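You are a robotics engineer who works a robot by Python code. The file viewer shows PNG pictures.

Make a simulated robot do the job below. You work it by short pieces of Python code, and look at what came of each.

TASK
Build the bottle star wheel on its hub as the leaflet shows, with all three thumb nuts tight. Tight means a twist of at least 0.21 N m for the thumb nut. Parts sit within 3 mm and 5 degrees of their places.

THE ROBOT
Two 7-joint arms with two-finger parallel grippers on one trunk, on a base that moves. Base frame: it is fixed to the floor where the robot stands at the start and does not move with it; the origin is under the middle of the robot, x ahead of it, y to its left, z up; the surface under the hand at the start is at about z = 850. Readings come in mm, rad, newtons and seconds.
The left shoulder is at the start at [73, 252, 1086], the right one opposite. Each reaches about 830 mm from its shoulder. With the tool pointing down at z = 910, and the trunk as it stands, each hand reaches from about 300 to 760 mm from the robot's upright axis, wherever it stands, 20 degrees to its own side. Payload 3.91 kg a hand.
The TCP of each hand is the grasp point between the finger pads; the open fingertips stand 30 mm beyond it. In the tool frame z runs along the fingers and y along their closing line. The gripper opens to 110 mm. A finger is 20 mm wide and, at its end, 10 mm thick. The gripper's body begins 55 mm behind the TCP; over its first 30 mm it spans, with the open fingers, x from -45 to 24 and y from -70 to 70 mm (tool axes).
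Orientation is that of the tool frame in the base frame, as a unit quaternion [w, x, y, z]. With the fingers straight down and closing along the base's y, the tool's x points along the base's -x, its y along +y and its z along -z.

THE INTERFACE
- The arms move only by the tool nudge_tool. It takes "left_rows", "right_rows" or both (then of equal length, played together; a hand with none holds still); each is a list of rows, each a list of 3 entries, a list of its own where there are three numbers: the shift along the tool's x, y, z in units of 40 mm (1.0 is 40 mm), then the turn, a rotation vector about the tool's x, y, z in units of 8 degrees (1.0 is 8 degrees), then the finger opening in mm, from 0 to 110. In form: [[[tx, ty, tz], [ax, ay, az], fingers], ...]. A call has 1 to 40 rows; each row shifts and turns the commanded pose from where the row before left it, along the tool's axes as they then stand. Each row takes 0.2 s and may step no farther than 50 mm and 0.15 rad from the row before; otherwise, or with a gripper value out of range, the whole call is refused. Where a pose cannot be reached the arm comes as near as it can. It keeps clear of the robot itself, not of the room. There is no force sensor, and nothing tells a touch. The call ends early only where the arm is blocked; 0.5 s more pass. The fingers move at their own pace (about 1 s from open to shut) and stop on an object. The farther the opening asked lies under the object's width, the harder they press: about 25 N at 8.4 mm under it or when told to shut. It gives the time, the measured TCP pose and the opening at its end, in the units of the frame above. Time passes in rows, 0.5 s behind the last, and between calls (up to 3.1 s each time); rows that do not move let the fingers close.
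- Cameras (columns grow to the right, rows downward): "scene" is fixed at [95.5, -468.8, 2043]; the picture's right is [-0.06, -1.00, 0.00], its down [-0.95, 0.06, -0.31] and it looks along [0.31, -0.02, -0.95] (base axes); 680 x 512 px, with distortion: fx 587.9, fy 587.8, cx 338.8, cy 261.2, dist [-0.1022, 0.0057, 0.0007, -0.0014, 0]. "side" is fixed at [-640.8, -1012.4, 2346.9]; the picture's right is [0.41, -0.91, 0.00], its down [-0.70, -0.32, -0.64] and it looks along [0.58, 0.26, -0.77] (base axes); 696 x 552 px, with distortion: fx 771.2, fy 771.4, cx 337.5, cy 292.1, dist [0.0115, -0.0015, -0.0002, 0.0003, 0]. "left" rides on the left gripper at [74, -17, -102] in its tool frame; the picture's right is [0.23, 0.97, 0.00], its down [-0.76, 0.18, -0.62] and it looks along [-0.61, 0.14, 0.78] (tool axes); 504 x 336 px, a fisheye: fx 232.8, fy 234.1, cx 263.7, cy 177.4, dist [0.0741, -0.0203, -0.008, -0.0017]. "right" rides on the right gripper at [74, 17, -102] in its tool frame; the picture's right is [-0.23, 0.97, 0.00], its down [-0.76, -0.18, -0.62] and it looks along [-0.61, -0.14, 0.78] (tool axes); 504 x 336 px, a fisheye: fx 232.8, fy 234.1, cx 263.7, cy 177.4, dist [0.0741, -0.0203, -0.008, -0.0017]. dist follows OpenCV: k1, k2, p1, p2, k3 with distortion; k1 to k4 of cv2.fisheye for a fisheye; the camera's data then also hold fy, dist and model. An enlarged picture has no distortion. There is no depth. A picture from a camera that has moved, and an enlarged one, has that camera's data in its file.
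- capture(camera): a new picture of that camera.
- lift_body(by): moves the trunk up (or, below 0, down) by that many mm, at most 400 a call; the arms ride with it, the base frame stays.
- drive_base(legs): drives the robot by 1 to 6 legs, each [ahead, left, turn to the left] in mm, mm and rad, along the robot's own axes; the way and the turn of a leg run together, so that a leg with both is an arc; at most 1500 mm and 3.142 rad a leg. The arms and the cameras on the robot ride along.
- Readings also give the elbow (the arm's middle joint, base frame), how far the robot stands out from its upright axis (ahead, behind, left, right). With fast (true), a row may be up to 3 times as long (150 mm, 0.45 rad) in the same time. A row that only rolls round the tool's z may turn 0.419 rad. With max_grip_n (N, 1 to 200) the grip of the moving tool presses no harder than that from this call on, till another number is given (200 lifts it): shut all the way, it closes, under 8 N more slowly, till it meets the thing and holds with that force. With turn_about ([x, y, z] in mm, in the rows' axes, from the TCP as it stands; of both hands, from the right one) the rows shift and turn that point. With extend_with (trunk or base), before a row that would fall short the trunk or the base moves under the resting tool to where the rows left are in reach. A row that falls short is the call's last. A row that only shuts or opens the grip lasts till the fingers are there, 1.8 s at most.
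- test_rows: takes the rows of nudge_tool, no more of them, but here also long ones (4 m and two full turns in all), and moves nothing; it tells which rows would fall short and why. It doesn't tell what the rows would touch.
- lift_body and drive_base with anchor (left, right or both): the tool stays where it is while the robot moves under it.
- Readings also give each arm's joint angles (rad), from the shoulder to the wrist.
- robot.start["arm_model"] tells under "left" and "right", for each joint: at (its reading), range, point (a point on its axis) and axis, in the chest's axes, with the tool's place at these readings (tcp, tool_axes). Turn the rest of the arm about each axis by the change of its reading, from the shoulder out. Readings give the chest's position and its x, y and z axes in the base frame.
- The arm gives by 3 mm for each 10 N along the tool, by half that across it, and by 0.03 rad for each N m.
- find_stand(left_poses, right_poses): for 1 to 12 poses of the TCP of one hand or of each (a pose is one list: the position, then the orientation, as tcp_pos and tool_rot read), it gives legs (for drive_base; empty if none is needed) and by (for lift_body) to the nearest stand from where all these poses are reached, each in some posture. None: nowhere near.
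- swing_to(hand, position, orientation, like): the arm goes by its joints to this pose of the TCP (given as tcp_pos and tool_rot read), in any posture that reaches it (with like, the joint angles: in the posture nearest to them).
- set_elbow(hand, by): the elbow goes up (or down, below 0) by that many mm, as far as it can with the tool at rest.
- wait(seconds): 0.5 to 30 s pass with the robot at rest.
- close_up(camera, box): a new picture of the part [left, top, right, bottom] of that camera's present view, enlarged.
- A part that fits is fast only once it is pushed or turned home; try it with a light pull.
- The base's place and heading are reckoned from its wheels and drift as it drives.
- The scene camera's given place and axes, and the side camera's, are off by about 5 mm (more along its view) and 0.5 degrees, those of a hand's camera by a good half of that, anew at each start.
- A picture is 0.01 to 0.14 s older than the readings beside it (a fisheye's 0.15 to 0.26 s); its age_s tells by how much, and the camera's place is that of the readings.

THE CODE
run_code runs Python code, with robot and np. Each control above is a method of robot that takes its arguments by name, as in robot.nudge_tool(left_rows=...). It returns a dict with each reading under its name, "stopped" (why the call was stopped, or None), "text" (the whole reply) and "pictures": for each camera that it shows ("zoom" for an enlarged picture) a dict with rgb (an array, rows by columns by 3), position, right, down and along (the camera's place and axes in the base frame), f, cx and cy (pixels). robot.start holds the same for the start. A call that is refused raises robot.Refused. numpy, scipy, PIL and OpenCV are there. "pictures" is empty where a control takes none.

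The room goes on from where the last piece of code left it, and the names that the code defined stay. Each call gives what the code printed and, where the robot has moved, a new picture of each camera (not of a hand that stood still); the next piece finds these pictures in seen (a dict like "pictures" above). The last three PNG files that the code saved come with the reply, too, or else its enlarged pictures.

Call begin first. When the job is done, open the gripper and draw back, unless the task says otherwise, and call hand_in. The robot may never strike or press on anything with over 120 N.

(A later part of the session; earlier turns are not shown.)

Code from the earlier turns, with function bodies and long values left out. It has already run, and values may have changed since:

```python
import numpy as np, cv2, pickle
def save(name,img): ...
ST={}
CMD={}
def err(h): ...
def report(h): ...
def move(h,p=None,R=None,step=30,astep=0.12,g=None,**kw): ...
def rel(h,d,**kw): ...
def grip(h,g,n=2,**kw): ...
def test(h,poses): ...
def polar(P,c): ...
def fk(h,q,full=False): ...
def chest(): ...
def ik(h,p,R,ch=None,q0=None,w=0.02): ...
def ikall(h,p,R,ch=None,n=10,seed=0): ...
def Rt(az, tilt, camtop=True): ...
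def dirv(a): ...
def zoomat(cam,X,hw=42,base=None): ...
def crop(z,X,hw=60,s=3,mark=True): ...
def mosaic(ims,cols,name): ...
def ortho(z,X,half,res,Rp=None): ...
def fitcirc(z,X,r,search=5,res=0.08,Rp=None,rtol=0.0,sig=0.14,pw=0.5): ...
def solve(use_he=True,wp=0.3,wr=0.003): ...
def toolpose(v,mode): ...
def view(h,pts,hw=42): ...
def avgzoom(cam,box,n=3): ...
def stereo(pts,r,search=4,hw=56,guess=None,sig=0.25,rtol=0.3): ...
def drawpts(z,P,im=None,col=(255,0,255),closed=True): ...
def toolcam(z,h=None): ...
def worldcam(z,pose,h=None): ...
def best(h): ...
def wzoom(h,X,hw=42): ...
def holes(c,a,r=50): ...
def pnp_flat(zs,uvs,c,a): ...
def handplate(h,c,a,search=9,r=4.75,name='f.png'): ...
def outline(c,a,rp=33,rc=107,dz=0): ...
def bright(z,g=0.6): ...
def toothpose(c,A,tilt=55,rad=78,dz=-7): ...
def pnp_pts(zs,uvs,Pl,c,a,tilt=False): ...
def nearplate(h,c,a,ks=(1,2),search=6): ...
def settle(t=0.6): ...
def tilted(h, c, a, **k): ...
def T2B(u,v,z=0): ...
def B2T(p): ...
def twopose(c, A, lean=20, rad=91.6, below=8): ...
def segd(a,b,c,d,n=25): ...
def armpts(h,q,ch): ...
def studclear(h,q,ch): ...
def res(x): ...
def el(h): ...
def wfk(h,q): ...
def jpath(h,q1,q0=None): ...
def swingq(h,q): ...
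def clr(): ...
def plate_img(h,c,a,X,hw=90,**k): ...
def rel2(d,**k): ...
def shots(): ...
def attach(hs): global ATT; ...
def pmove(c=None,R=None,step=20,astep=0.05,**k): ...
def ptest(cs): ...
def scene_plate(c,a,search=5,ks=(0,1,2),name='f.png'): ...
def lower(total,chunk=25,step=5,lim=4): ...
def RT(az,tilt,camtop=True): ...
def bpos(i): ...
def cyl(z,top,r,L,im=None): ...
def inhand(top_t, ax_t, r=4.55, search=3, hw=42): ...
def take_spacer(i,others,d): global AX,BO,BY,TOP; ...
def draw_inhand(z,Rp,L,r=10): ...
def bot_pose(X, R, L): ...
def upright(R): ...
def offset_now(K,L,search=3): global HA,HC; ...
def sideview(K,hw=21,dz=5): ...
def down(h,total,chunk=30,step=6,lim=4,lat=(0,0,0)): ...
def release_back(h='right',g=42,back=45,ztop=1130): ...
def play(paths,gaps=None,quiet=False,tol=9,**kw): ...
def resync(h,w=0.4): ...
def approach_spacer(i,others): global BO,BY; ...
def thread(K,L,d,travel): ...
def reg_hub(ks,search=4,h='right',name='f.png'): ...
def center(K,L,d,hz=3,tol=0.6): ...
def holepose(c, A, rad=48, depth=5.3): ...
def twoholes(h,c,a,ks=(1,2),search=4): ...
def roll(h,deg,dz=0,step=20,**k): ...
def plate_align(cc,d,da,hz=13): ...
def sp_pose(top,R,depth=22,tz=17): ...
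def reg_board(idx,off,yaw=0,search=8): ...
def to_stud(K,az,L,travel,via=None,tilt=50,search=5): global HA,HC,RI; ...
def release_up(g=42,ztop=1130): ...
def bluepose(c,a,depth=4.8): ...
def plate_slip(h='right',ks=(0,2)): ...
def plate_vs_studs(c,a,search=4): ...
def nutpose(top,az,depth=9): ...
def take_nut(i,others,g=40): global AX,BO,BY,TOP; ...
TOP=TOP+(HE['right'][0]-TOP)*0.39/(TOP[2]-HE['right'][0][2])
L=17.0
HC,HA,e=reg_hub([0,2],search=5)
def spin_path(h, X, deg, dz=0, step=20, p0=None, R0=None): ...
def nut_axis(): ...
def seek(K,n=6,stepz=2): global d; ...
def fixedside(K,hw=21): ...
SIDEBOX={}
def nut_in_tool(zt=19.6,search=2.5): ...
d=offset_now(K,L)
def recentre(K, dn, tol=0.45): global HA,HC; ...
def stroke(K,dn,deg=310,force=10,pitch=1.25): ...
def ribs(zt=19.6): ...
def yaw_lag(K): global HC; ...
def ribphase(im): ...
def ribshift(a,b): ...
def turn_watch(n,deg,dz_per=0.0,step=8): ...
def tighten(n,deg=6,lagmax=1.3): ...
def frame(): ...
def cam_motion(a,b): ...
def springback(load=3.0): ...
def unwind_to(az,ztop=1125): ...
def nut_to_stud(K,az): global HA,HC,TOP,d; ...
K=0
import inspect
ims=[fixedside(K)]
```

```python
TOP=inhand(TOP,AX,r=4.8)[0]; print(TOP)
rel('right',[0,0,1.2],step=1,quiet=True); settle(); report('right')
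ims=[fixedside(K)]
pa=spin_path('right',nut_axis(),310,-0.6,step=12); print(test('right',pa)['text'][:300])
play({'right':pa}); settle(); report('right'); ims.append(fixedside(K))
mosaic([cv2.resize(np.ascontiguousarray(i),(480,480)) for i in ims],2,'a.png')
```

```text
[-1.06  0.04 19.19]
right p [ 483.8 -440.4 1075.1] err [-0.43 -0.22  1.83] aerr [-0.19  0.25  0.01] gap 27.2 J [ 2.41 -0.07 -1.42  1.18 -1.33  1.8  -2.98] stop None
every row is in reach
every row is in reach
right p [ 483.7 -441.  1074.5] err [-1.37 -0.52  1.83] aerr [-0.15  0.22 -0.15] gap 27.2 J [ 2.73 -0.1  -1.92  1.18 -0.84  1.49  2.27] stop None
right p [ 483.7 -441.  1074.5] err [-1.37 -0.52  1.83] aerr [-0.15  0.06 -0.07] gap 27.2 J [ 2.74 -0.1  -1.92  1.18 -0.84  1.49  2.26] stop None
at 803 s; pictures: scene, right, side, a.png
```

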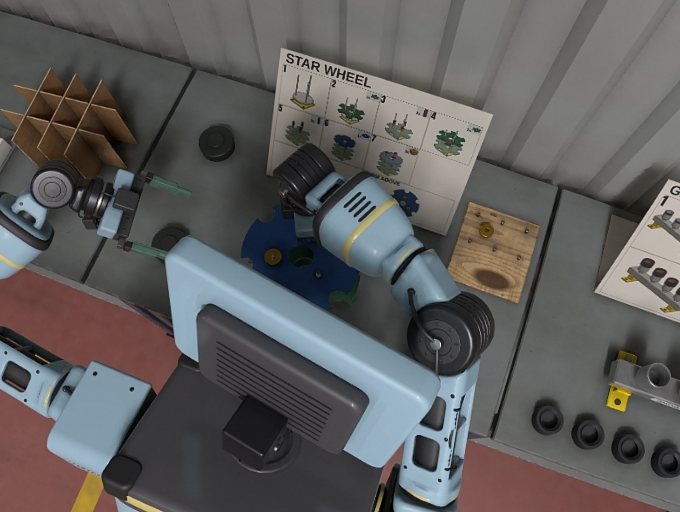

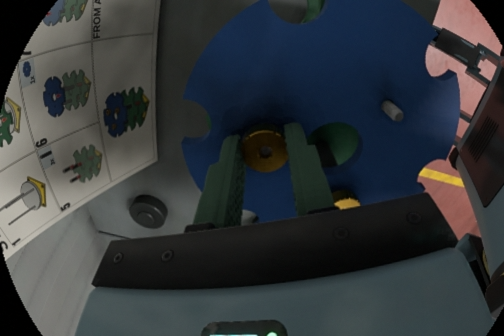

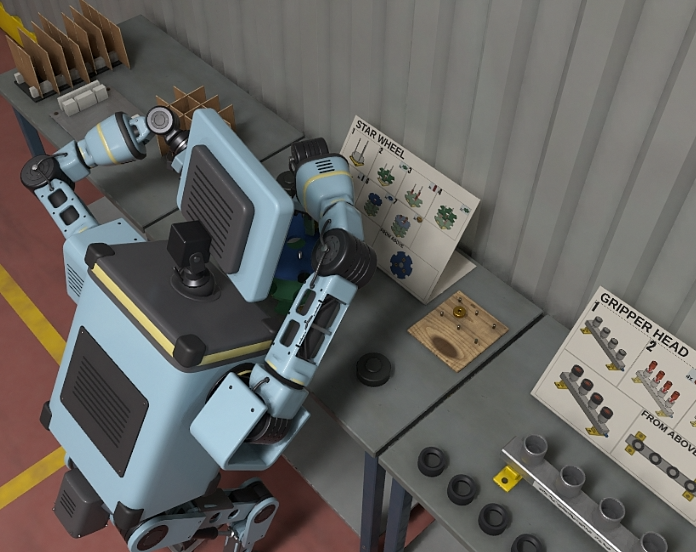

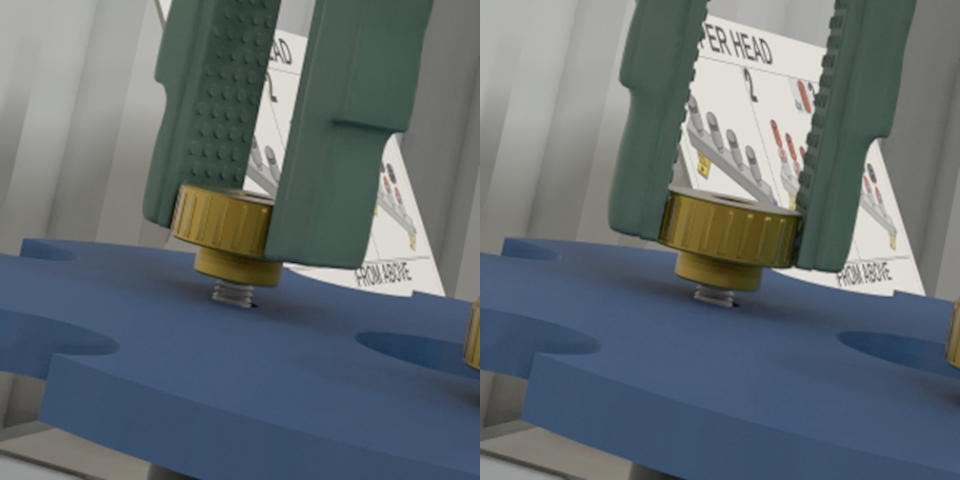

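```python
i0=fixedside(K)
rel('right',[0,0,3.8],step=1,quiet=True); settle(); report('right'); ez=err('right')[0][2]; i1=fixedside(K)
rel('right',[0,0,-2.0],step=1,quiet=True); settle(); report('right')
if ez<-1.0:
    grip('right',40,n=3,quiet=True,max_grip_n=200)
    play({'right':spin_path('right',nut_axis(),-310,0,step=22)}); settle(); resync('right')
i2=fixedside(K)
mosaic([cv2.resize(np.ascontiguousarray(i),(480,480)) for i in [i0,i1,i2]],3,'a.png')
```

```text
right p [ 483.7 -441.  1074.5] err [-1.37 -0.52 -1.97] aerr [-0.15  0.06  0.09] gap 27.2 J [ 2.74 -0.1  -1.92  1.18 -0.84  1.49  2.26] stop None
right p [ 483.7 -441.  1074.5] err [-1.37 -0.52  0.03] aerr [-0.15  0.06  0.09] gap 27.2 J [ 2.74 -0.1  -1.92  1.18 -0.84  1.49  2.26] stop None
right p [ 482.9 -440.  1075.8] err [-1.33  0.18  1.33] aerr [-0.    0.07  0.48] gap 40.3 J [ 2.38 -0.07 -1.36  1.19 -1.38  1.84 -2.98] stop None
at 811 s; pictures: scene, right, side, a.png
```

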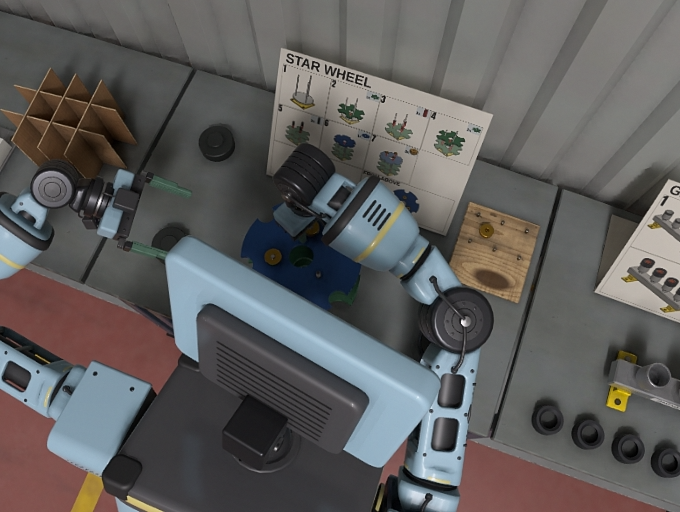

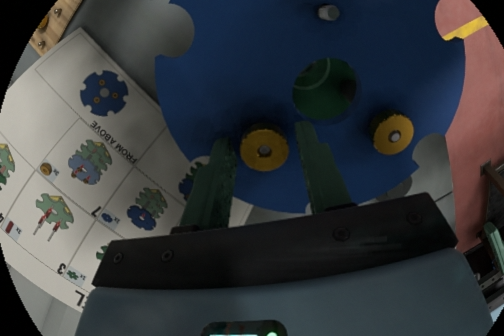

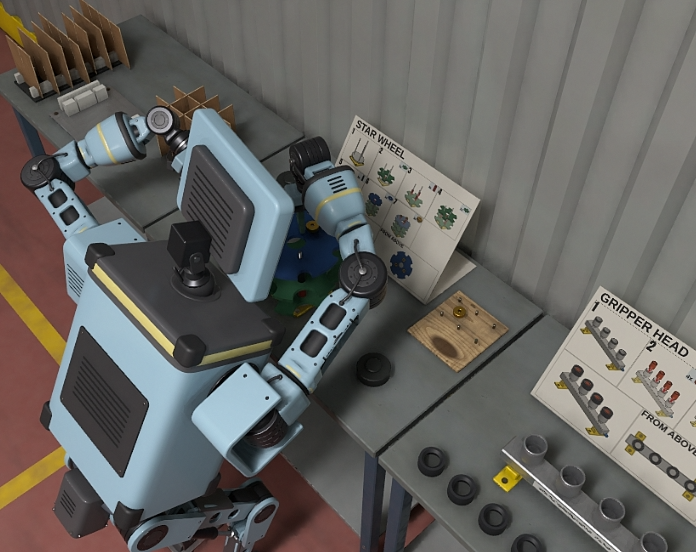

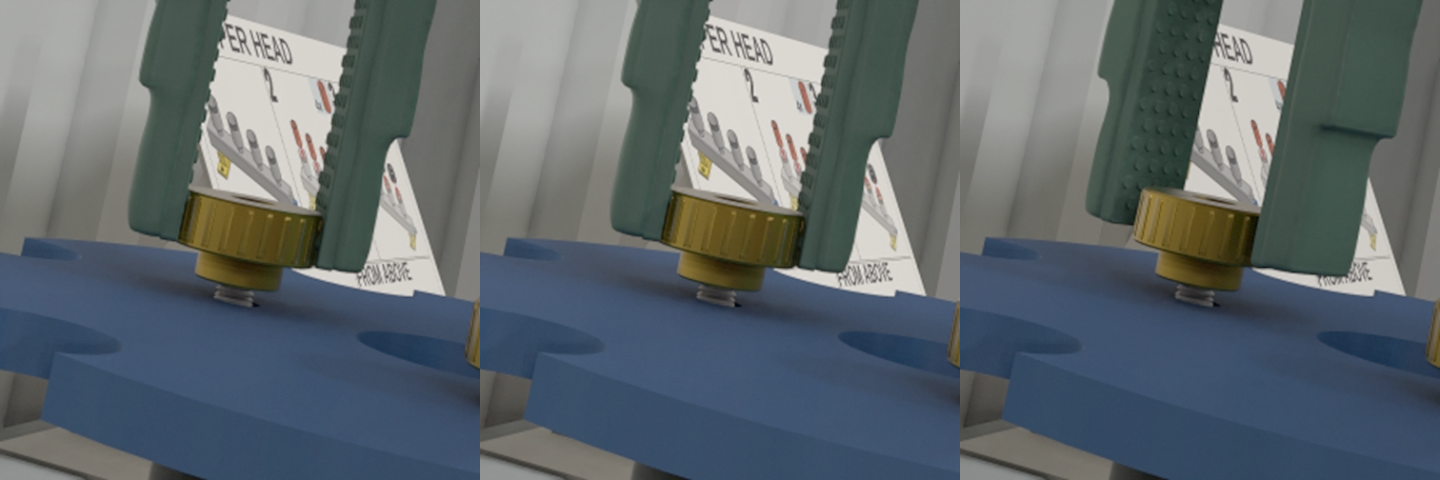

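```python
ims=[]
for dn in (-13.2,-14.4):
    ims.append(stroke(K,dn))
mosaic([cv2.resize(np.ascontiguousarray(i),(480,480)) for i in ims],3,'a.png')
```

```text
centre [ 0.64  0.53 -0.76] gap 28.4 27.5 err [-0.04 -0.26  0.69] [ 0.07 -0.18  0.04]
centre [-0.64 -0.8   0.53] gap 28.3 27.4 err [ 0.01 -0.79  2.15] [-0.01  0.22 -0.2 ]
at 840 s; pictures: scene, side, f.png, a.png
```

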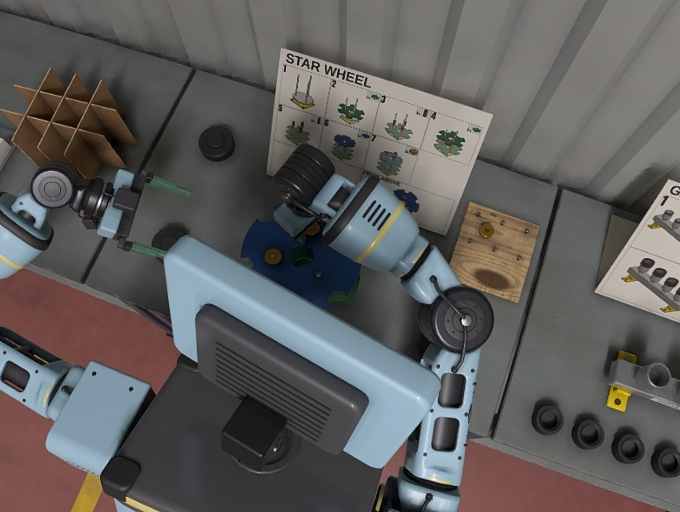

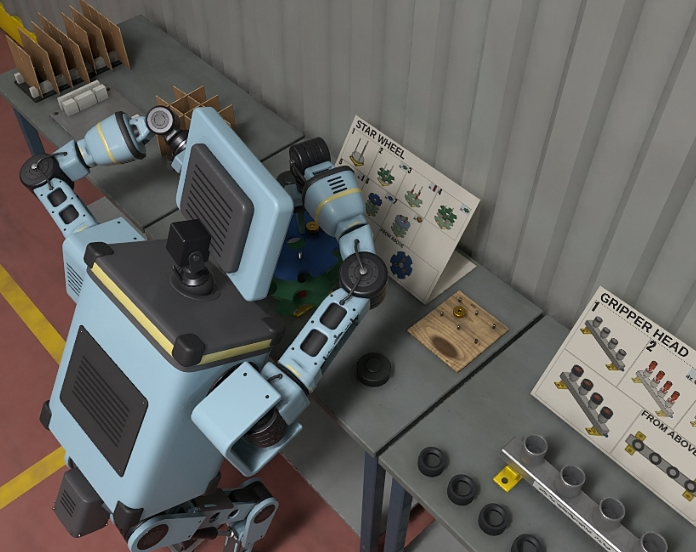

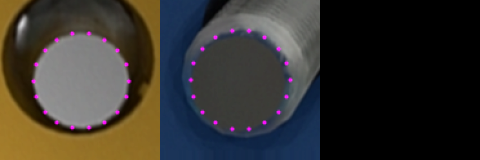

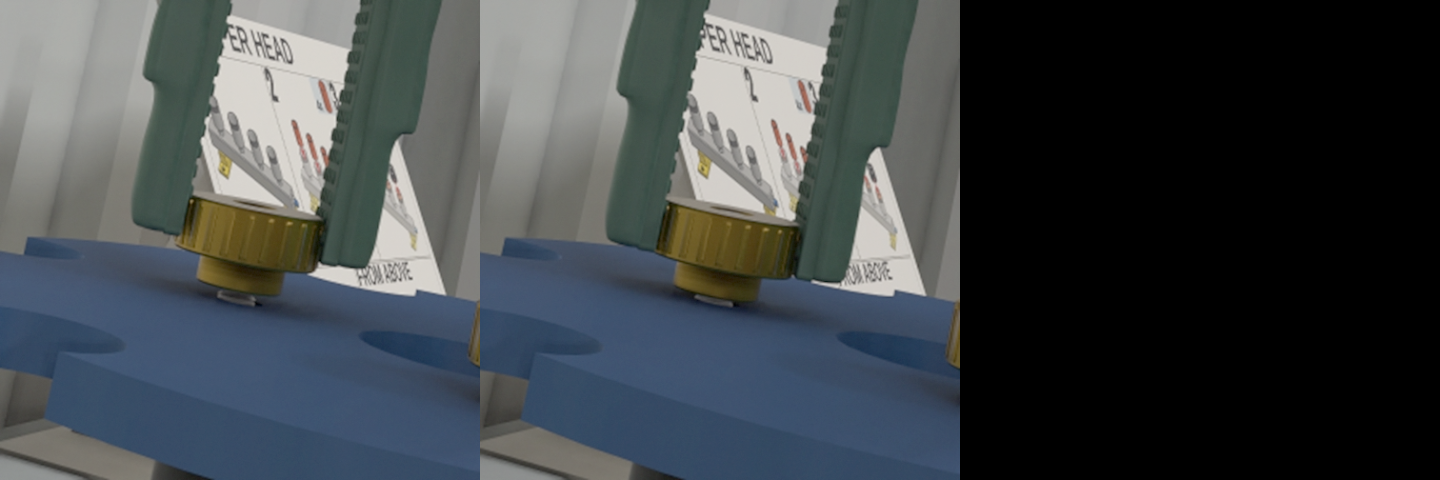

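```python
ims=[stroke(K,-15.7)]
print(recentre(K,-17.0))
grip('right',0,n=3,quiet=True,max_grip_n=10); settle(); report('right')
out=turn_watch(4,21,0.07)
ims.append(fixedside(K))
mosaic([cv2.resize(np.ascontiguousarray(i),(480,480)) for i in ims],2,'a.png')
```

```text
centre [-0.54 -0.37  0.6 ] gap 28.1 27.4 err [ 1.83 -0.16  3.12] [-0.01  0.06  0.2 ]
[0.39 0.61 0.42]
right p [ 484.2 -439.1 1071.2] err [ 0.32 -0.07  4.42] aerr [ 0.21 -0.19 -0.04] gap 28.5 J [ 2.36 -0.07 -1.36  1.2  -1.39  1.83 -2.97] stop None
21 rib shift 0.5 aerr z 0.14 gap 28.0 [-0.71  0.07 19.6 ] q7 -2.604
42 rib shift 0.25 aerr z 0.29 gap 28.0 [-0.71  0.07 19.6 ] q7 -2.248
63 rib shift 0.25 aerr z 0.18 gap 27.9 [-0.72  0.06 19.6 ] q7 -1.88
84 rib shift 0.25 aerr z 0.44 gap 27.9 [-0.68  0.09 19.6 ] q7 -1.522
at 865 s; pictures: scene, right, side, f.png, b.png, a.png
```

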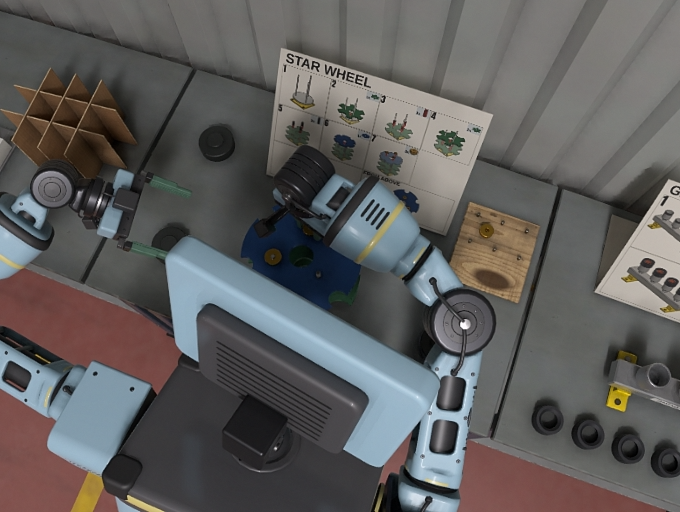

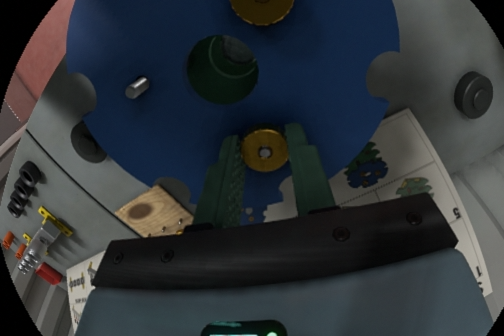

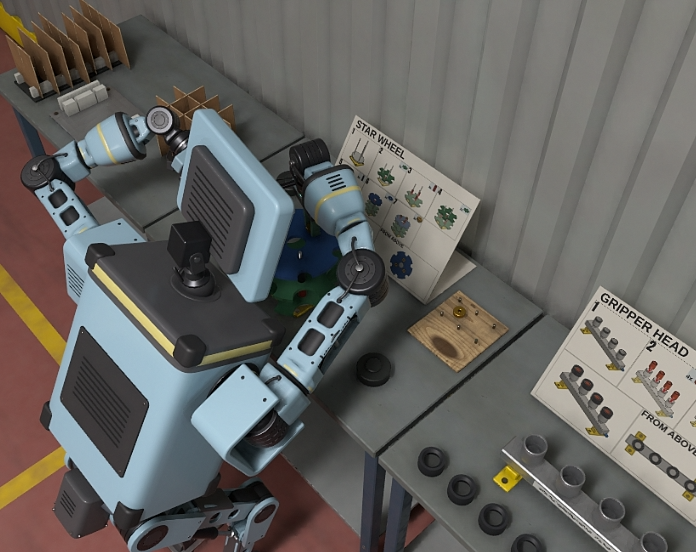

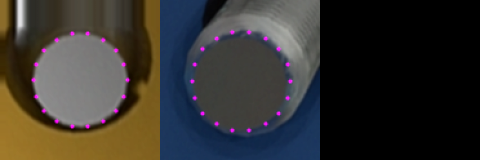

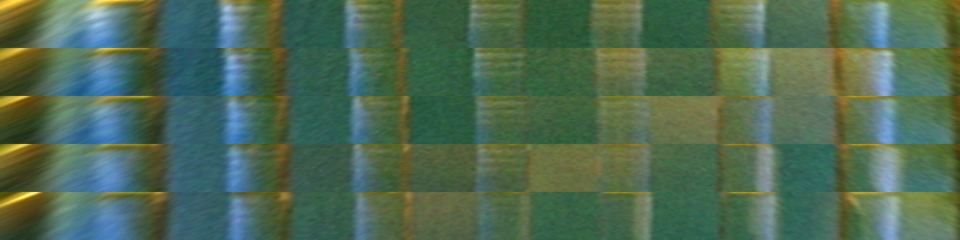

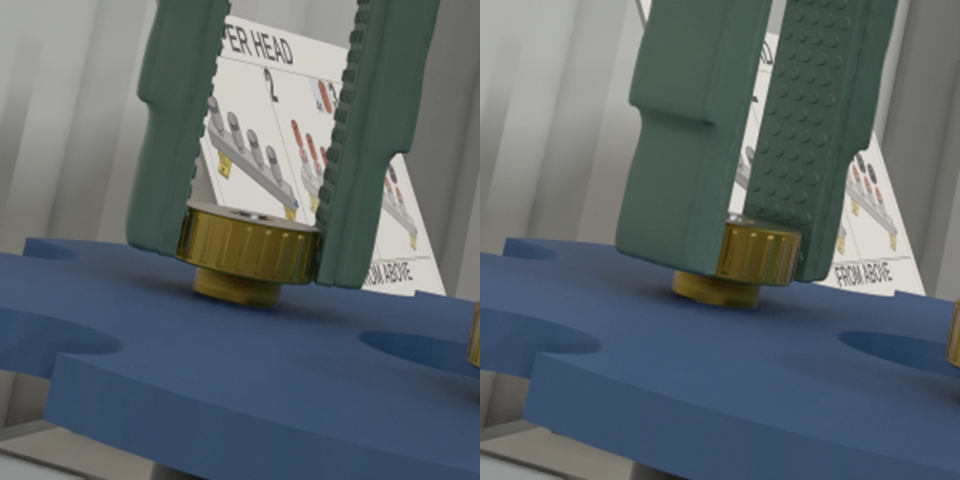

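```python
for j in range(9):
    o=turn_watch(1,21,0.05)
    if abs(o[0])>2 or ST['right_joint angles'][6]>2.1: break
report('right'); save('a.png',fixedside(K))
```

```text
21 rib shift 0.5 aerr z 0.15 gap 28.1 [-0.6   0.08 19.6 ] q7 -1.155
21 rib shift 0.25 aerr z 0.17 gap 28.1 [-0.51  0.08 19.6 ] q7 -0.794
21 rib shift 0.25 aerr z 0.31 gap 27.8 [-0.62  0.14 19.6 ] q7 -0.443
21 rib shift 0.0 aerr z 0.39 gap 27.8 [-0.56  0.18 19.6 ] q7 -0.082
21 rib shift 0.0 aerr z 0.27 gap 28.0 [-0.14  0.04 19.6 ] q7 0.279
21 rib shift -2.0 aerr z 0.34 gap 28.3 [ 0.33  0.05 19.6 ] q7 0.634
21 rib shift -3.5 aerr z 0.34 gap 28.9 [ 0.81  0.12 19.6 ] q7 0.979
right p [ 484.1 -439.2 1071. ] err [ 0.22 -0.17  4.85] aerr [ 0.09 -0.14  0.34] gap 28.9 J [ 2.59 -0.07 -1.7   1.2  -1.07  1.61  0.98] stop None
at 876 s; pictures: scene, right, side, b.png, a.png
```

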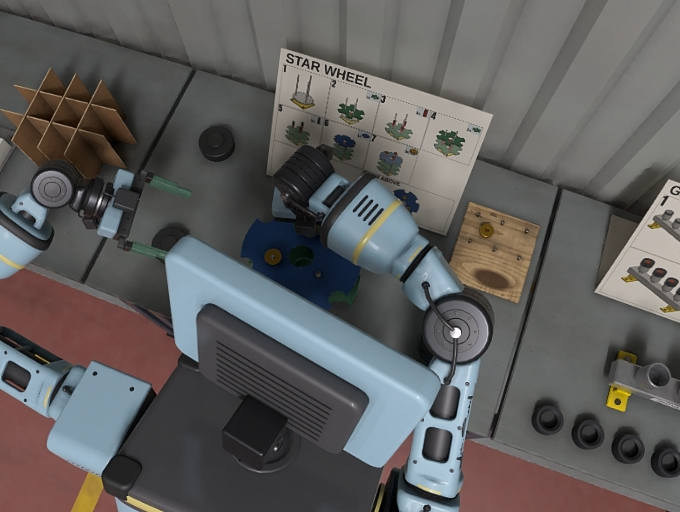

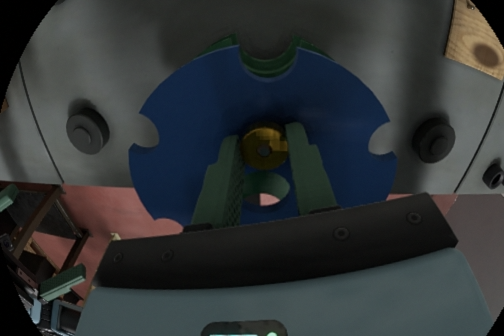

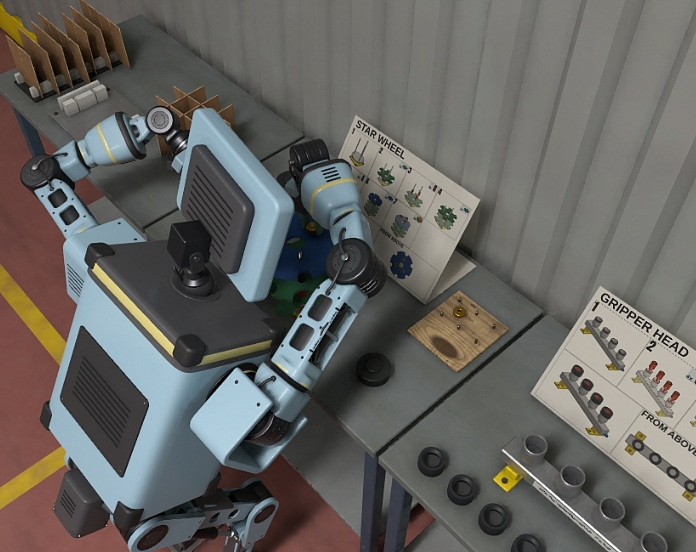

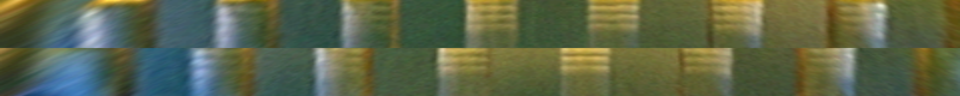

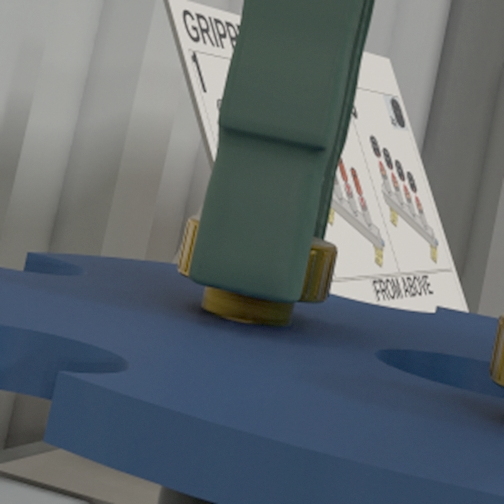

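```python
grip('right',40,n=3,quiet=True,max_grip_n=200)
play({'right':spin_path('right',CMD['right'][0],-231,0,step=22)}); settle(); resync('right',1.0)
print(recentre(K,-17.6)); report('right')
grip('right',0,n=3,quiet=True); settle(); report('right')
tighten(16)
report('right'); save('a.png',fixedside(K))
```

```text
right p [ 483.4 -439.2 1069.7] err [-0.48 -0.17  3.55] aerr [0.09 0.13 0.47] gap 39.7 J [ 2.36 -0.07 -1.37  1.2  -1.39  1.83 -2.98] stop None
[-0.27 -0.36  0.43]
right p [ 483.8 -438.4 1071.1] err [-0.25  0.74  0.11] aerr [-0.19  0.17  0.  ] gap 39.7 J [ 2.36 -0.07 -1.37  1.19 -1.39  1.83 -2.98] stop None
right p [ 483.8 -438.7 1071. ] err [-0.25  0.44  0.01] aerr [-0.15  0.07  0.11] gap 27.6 J [ 2.36 -0.07 -1.37  1.19 -1.39  1.83 -2.98] stop None
6 rib shift 0.0 aerr z 0.17 gap 27.5 [0.48 0.14] q7 -2.875
12 rib shift 0.25 aerr z 0.22 gap 27.5 [0.45 0.13] q7 -2.768
18 rib shift 0.0 aerr z -0.04 gap 27.5 [0.43 0.12] q7 -2.663
24 rib shift 0.25 aerr z 0.02 gap 27.5 [0.42 0.12] q7 -2.559
30 rib shift 0.0 aerr z -0.1 gap 27.5 [0.4  0.13] q7 -2.452
36 rib shift 0.0 aerr z -0.08 gap 27.5 [0.39 0.13] q7 -2.347
42 rib shift 0.25 aerr z 0.07 gap 27.4 [0.37 0.13] q7 -2.243
48 rib shift 0.0 aerr z -0.0 gap 27.4 [0.4  0.12] q7 -2.142
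54 rib shift 0.25 aerr z -0.1 gap 27.4 [0.43 0.12] q7 -2.035
60 rib shift 0.0 aerr z 0.12 gap 27.4 [0.43 0.12] q7 -1.934
66 rib shift 0.0 aerr z 0.41 gap 27.4 [0.44 0.12] q7 -1.831
72 rib shift 0.0 aerr z 0.04 gap 27.4 [0.43 0.12] q7 -1.726
78 rib shift 0.0 aerr z 0.42 gap 27.4 [0.44 0.12] q7 -1.627
84 rib shift -3.25 aerr z 0.47 gap 27.9 [1.07 0.2 ] q7 -1.529
90 rib shift -5.75 aerr z 0.62 gap 28.7 [0.62 0.27] q7 -1.424
right p [ 483.7 -439.  1072.2] err [-0.35  0.14  1.56] aerr [-0.12 -0.02  0.62] gap 28.7 J [ 2.42 -0.06 -1.46  1.2  -1.3   1.76 -1.42] stop None
at 902 s; pictures: scene, right, side, f.png, b.png, a.png
```

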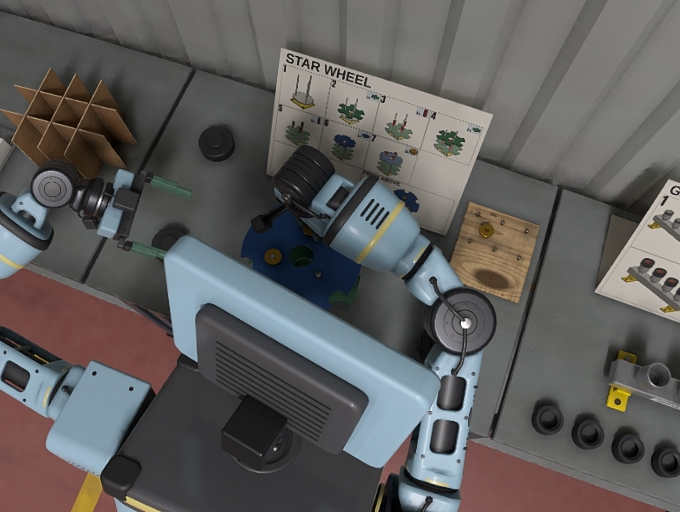

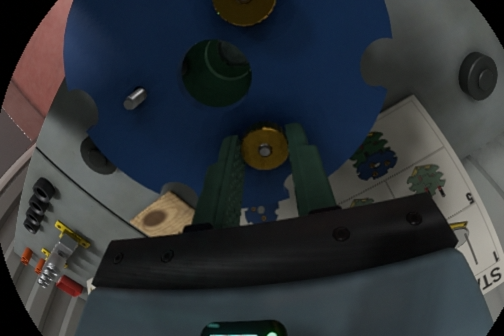

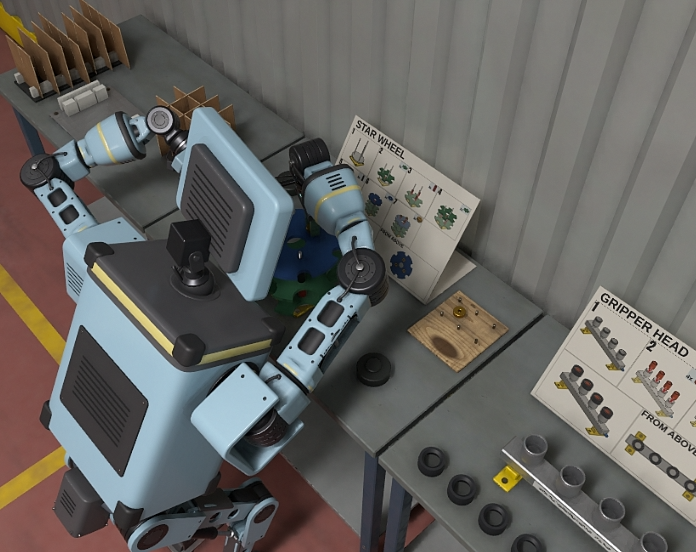

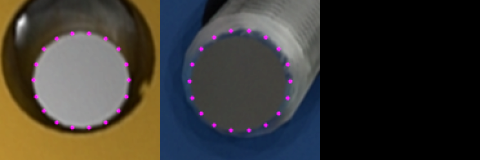

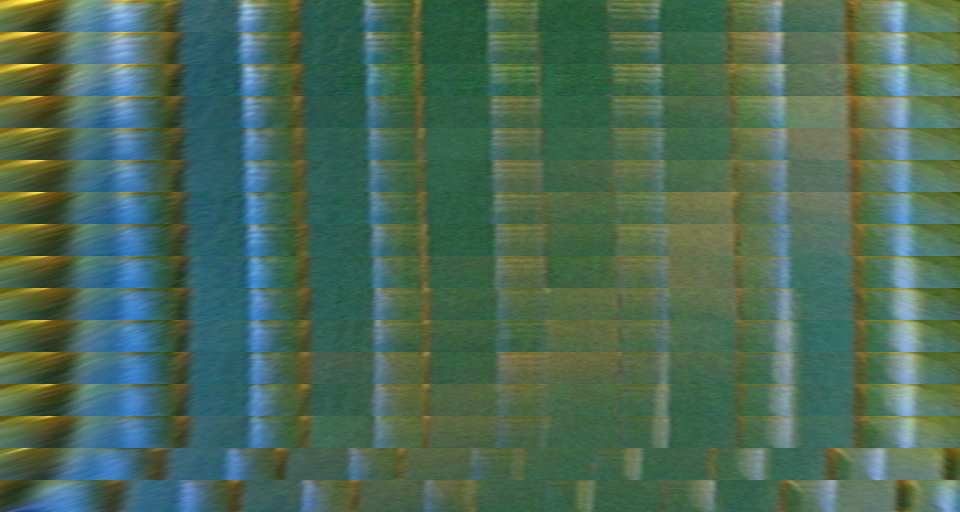

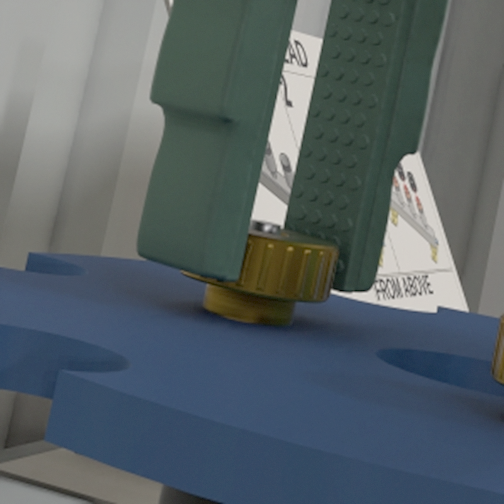

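```python
grip('right',38,n=3,quiet=True); play({'right':spin_path('right',CMD['right'][0],-10)},quiet=True); settle(); resync('right')
for l in (1.5,3,4.5): springback(l)
report('right')
```

```text
load 1.5 gap 27.3 27.4 rib shift -0.75 spring-back cw deg 0.673 -> N m 0.39 dq7 0.013 | move [ 0.54  0.57 -0.11 -0.05 -0.04] 60 0.096
load 3 gap 27.7 27.4 rib shift -2.25 spring-back cw deg 0.968 -> N m 0.56 dq7 0.017 | move [ 0.83  0.88 -0.09 -0.05 -0.03] 53 0.135
load 4.5 gap 27.5 27.9 rib shift -3.75 spring-back cw deg 0.487 -> N m 0.28 dq7 0.011 | move [-0.33 -0.24  0.02 -0.06 -0.02] 60 0.1
right p [ 483.7 -441.5 1071.7] err [-0.61 -2.66  0.08] aerr [-0.12 -0.14 -0.22] gap 37.8 J [ 2.41 -0.06 -1.44  1.2  -1.32  1.77 -1.58] stop None
at 919 s; pictures: scene, right, side, 1783_zoom.png, 1792_zoom.png, 1798_zoom.png
```

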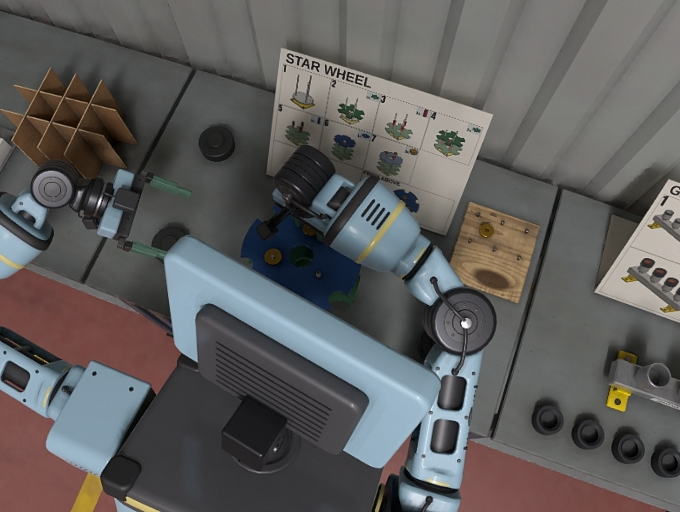

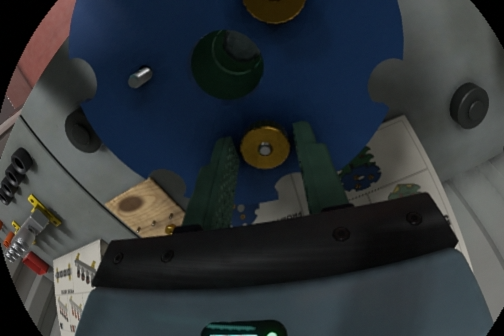

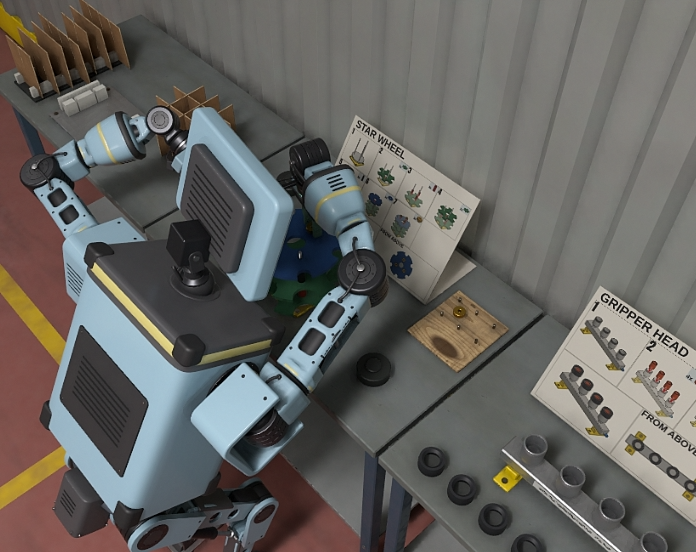

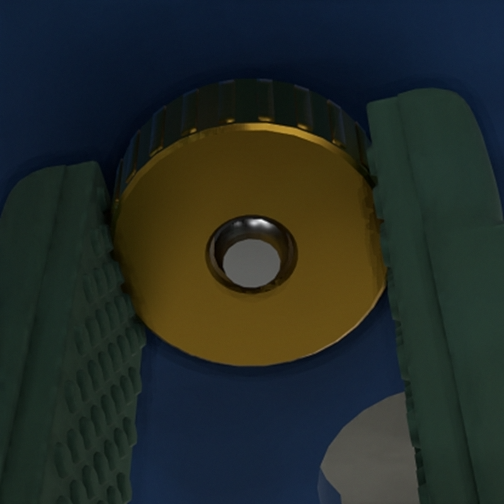

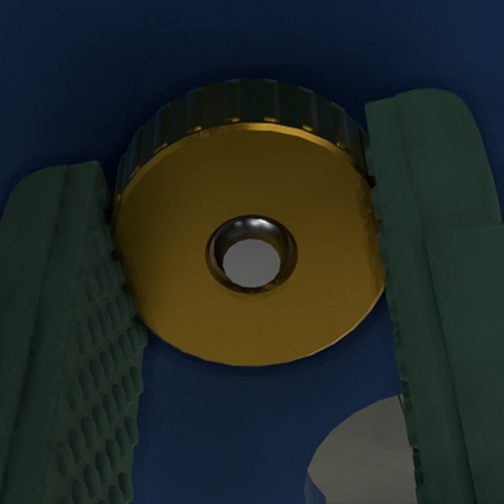

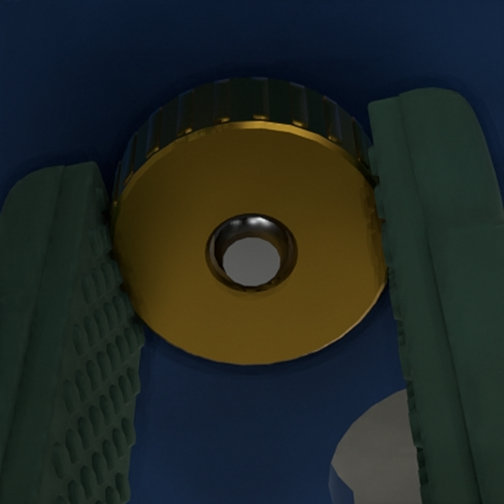

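```python
resync('right',1.0); grip('right',44,n=2,quiet=True)
unwind_to(0)
move('right',T2B(680,-480,1110),RT(0,0))
take_nut(8,[8])
```

```text
right p [ 485.  -438.  1125.9] err [1.3 3.5 0.9] aerr [-0.18  0.07  0.01] gap 44.0 J [ 2.73 -0.12 -1.79  1.05 -0.89  1.66  1.12] stop None
right p [ 426.1 -712.8 1111.5] err [-2.37  0.79  1.5 ] aerr [0.05 0.22 0.15] gap 44.0 J [ 2.73  0.53 -1.91  1.4  -1.05  1.67  0.8 ] stop None
r 4.834743049836277
[-3.64  1.13 -8.38] -0.20260462051991668 0.0
r 4.527108308291645
[-4.31  1.1  -8.38] -0.20260462051991668 0.0 d [ -0.3    0.08 -16.8 ]
r 4.84999999999984
[-4.98  1.58 -8.38] -0.20260462051991668 0.0 d [-1.32  0.82  1.2 ]
r 4.617074480106546
[-5.04  1.2  -8.38] -0.20260462051991668 0.0 d [ 0.18 -1.42 -0.5 ]
r 4.849999999972106
before [ 0.22 -0.82 19.4 ]
closed [ 0.49  0.23 19.4 ] 4.6201120050038105 28.9
lifted [ 0.61  0.21 19.4 ] 4.553640274396893 28.9
at 940 s; pictures: scene, right, side, f.png, b.png
```

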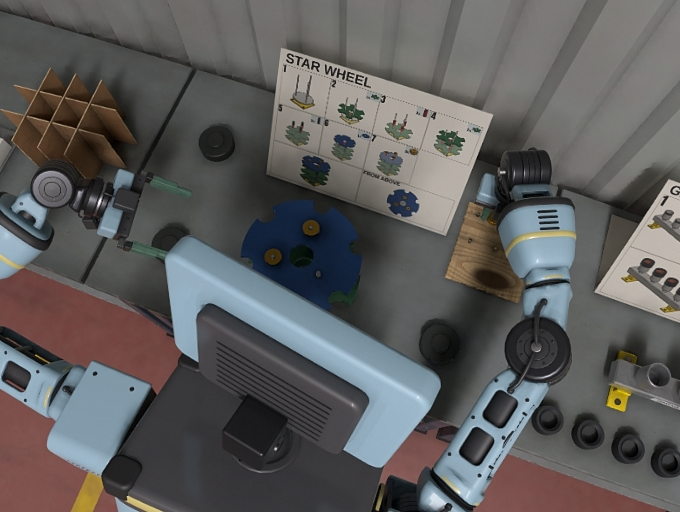

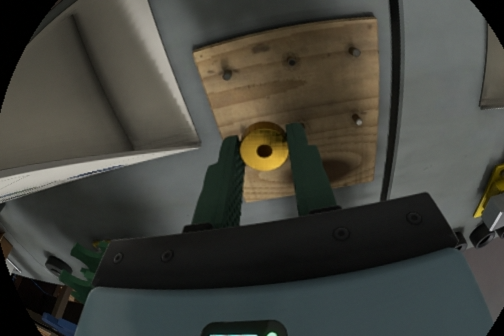

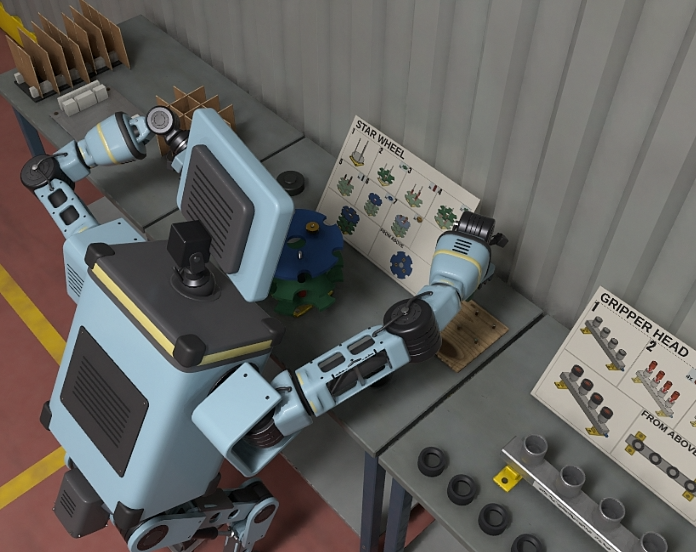

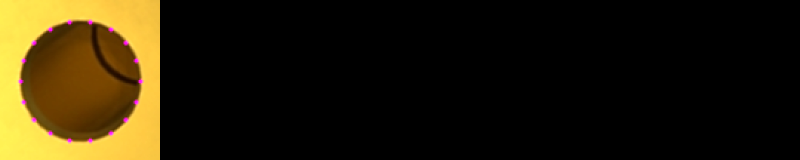

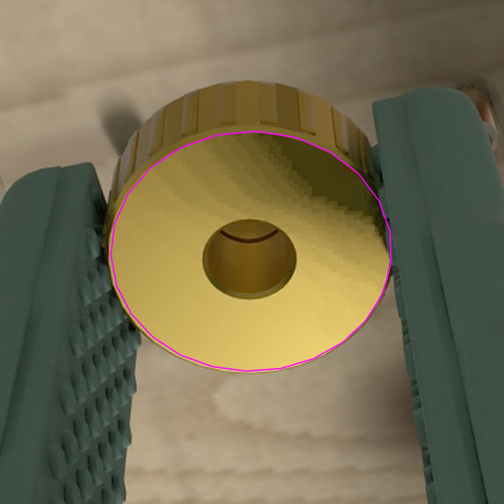

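```python
K=2
p,R=bot_pose(holes(HC,HA)[K]+[0,0,25],RT(0,0),L)
way=[(T2B(700,-530,1000),CMD['right'][1]),(T2B(650,-450,p[2]),R),(p,R)]
pa=spin_path('right',p,-245,p0=p,R0=R); pb=spin_path('right',p,310,-42,p0=pa[-1][0],R0=pa[-1][1])
t=test('right',way+pa+pb); print(B2T(p))
nut_to_stud(K,138)
```

```text
every row is in reach
[ 543.82 -249.16 1113.88]
TOP [ 0.85  0.27 19.01]
every row is in reach
right p [ 396.4 -448.4 1112.6] err [-1.2   0.35 -0.89] aerr [-0.06 -0.1  -0.28] gap 28.9 J [ 2.52  0.11 -1.4   1.55 -1.15  1.78 -0.89] stop None
[ 437.86 -419.49 1052.06] -24.384554934147115
right p [ 397.5 -448.  1093.6] err [ 0.21  1.47 -0.47] aerr [ 0.12 -0.02 -0.19] gap 28.9 J [ 2.49  0.12 -1.42  1.6  -1.18  1.75 -0.87] stop None
hub [ 439.58 -418.49 1052.34] -24.39 bottom - stud [-1.64 -0.23  5.53] table [-1.41 -0.87  5.53]
hub [ 438.68 -418.62 1052.37] -24.37 bottom - stud [ 0.38 -0.28  2.23] table [ 0.46 -0.11  2.23]
at 950 s; pictures: scene, right, side, f.png, a.png
```

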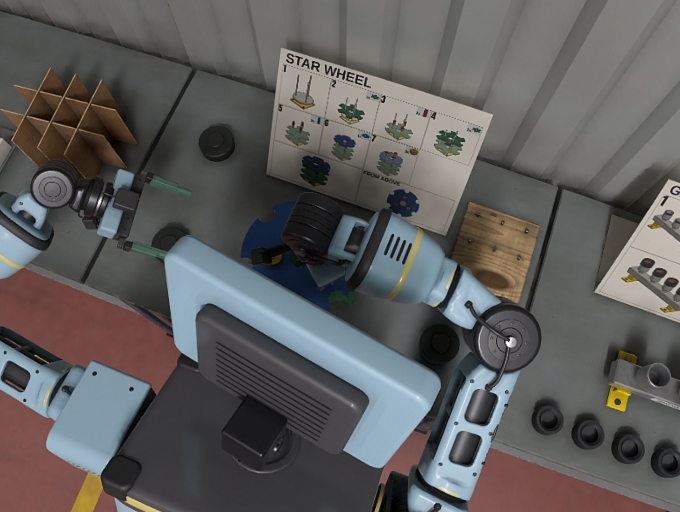

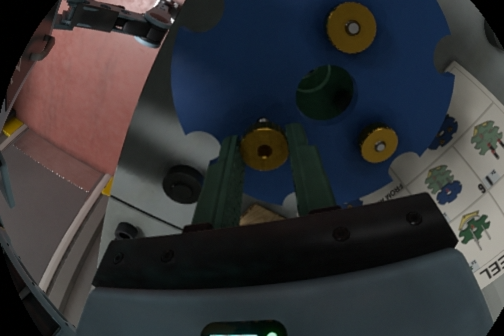

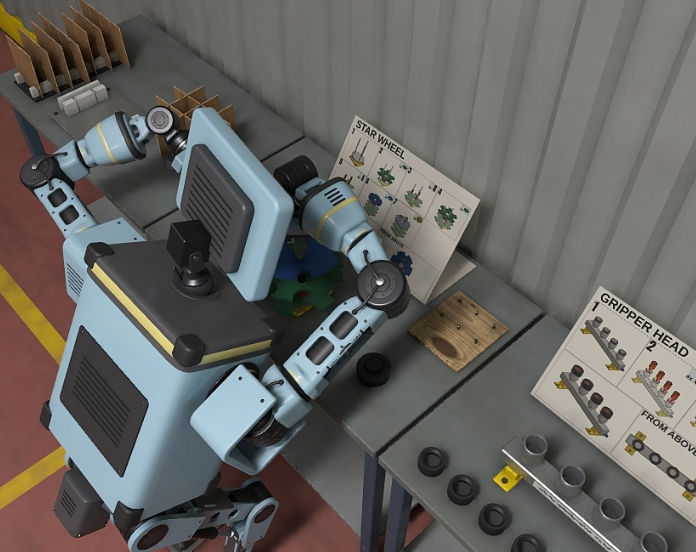

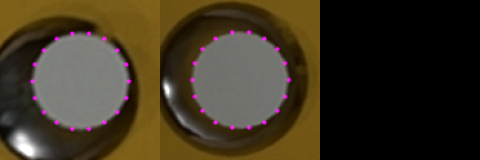

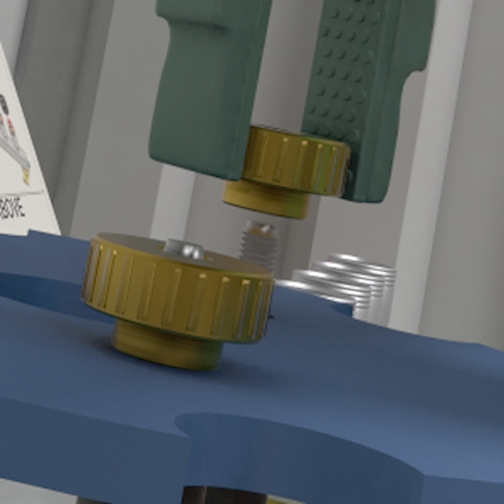

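```python
seek(K,3,2); i0=fixedside(K)
if d[2]<-2.5:
    seek(K,6,2)
mosaic([cv2.resize(np.ascontiguousarray(i),(480,480)) for i in [i0,fixedside(K)]],2,'a.png'); report('right')
```

```text
hub [ 438.9  -419.47 1053.28] -24.4 bottom - stud [ 0.52  0.05 -0.42] table [ 0.46  0.26 -0.42]
   lag -0.66 err z -0.3
hub [ 438.13 -419.18 1052.91] -24.39 bottom - stud [ 0.54  0.06 -2.25] table [ 0.47  0.27 -2.25]
   lag -0.49 err z -0.7
hub [ 438.98 -418.78 1052.35] -24.37 bottom - stud [-0.41  0.17 -4.  ] table [-0.45 -0.01 -4.  ]
   lag -0.23 err z -1.3
shift in hand [-0.45 -0.15  0.  ]
hub [ 439.03 -419.46 1052.4 ] -24.41 bottom - stud [ 0.2   0.13 -5.89] table [ 0.13  0.2  -5.89]
   lag 0.1 err z -1.0
hub [ 439.18 -419.26 1052.66] -24.39 bottom - stud [ 0.25  0.19 -7.9 ] table [ 0.15  0.27 -7.9 ]
   lag 0.1 err z -0.5
hub [ 437.49 -418.57 1053.19] -24.37 bottom - stud [ 0.84  0.05 -9.48] table [ 0.75  0.38 -9.48]
   lag 0.51 err z 1.4
hub [ 438.67 -419.32 1052.78] -24.39 bottom - stud [  0.6    0.1  -11.97] table [  0.51   0.34 -11.97]
   lag 0.03 err z -0.4
hub [ 438.68 -418.65 1052.43] -24.44 bottom - stud [  0.19  -0.03 -13.22] table [  0.18   0.04 -13.22]
   lag 0.78 err z 0.4
hub [ 438.65 -418.62 1051.5 ] -24.42 bottom - stud [  0.2   -0.04 -13.3 ] table [  0.2    0.04 -13.3 ]
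   lag 2.7 err z 2.4
shift in hand [-0.23 -0.28  0.  ]
right p [ 397.8 -448.  1075.4] err [-0.96  1.26  2.36] aerr [ 0.02  0.04 -0.13] gap 28.8 J [ 2.46  0.12 -1.44  1.62 -1.2   1.73 -0.86] stop None
at 961 s; pictures: scene, right, side, f.png, a.png
```

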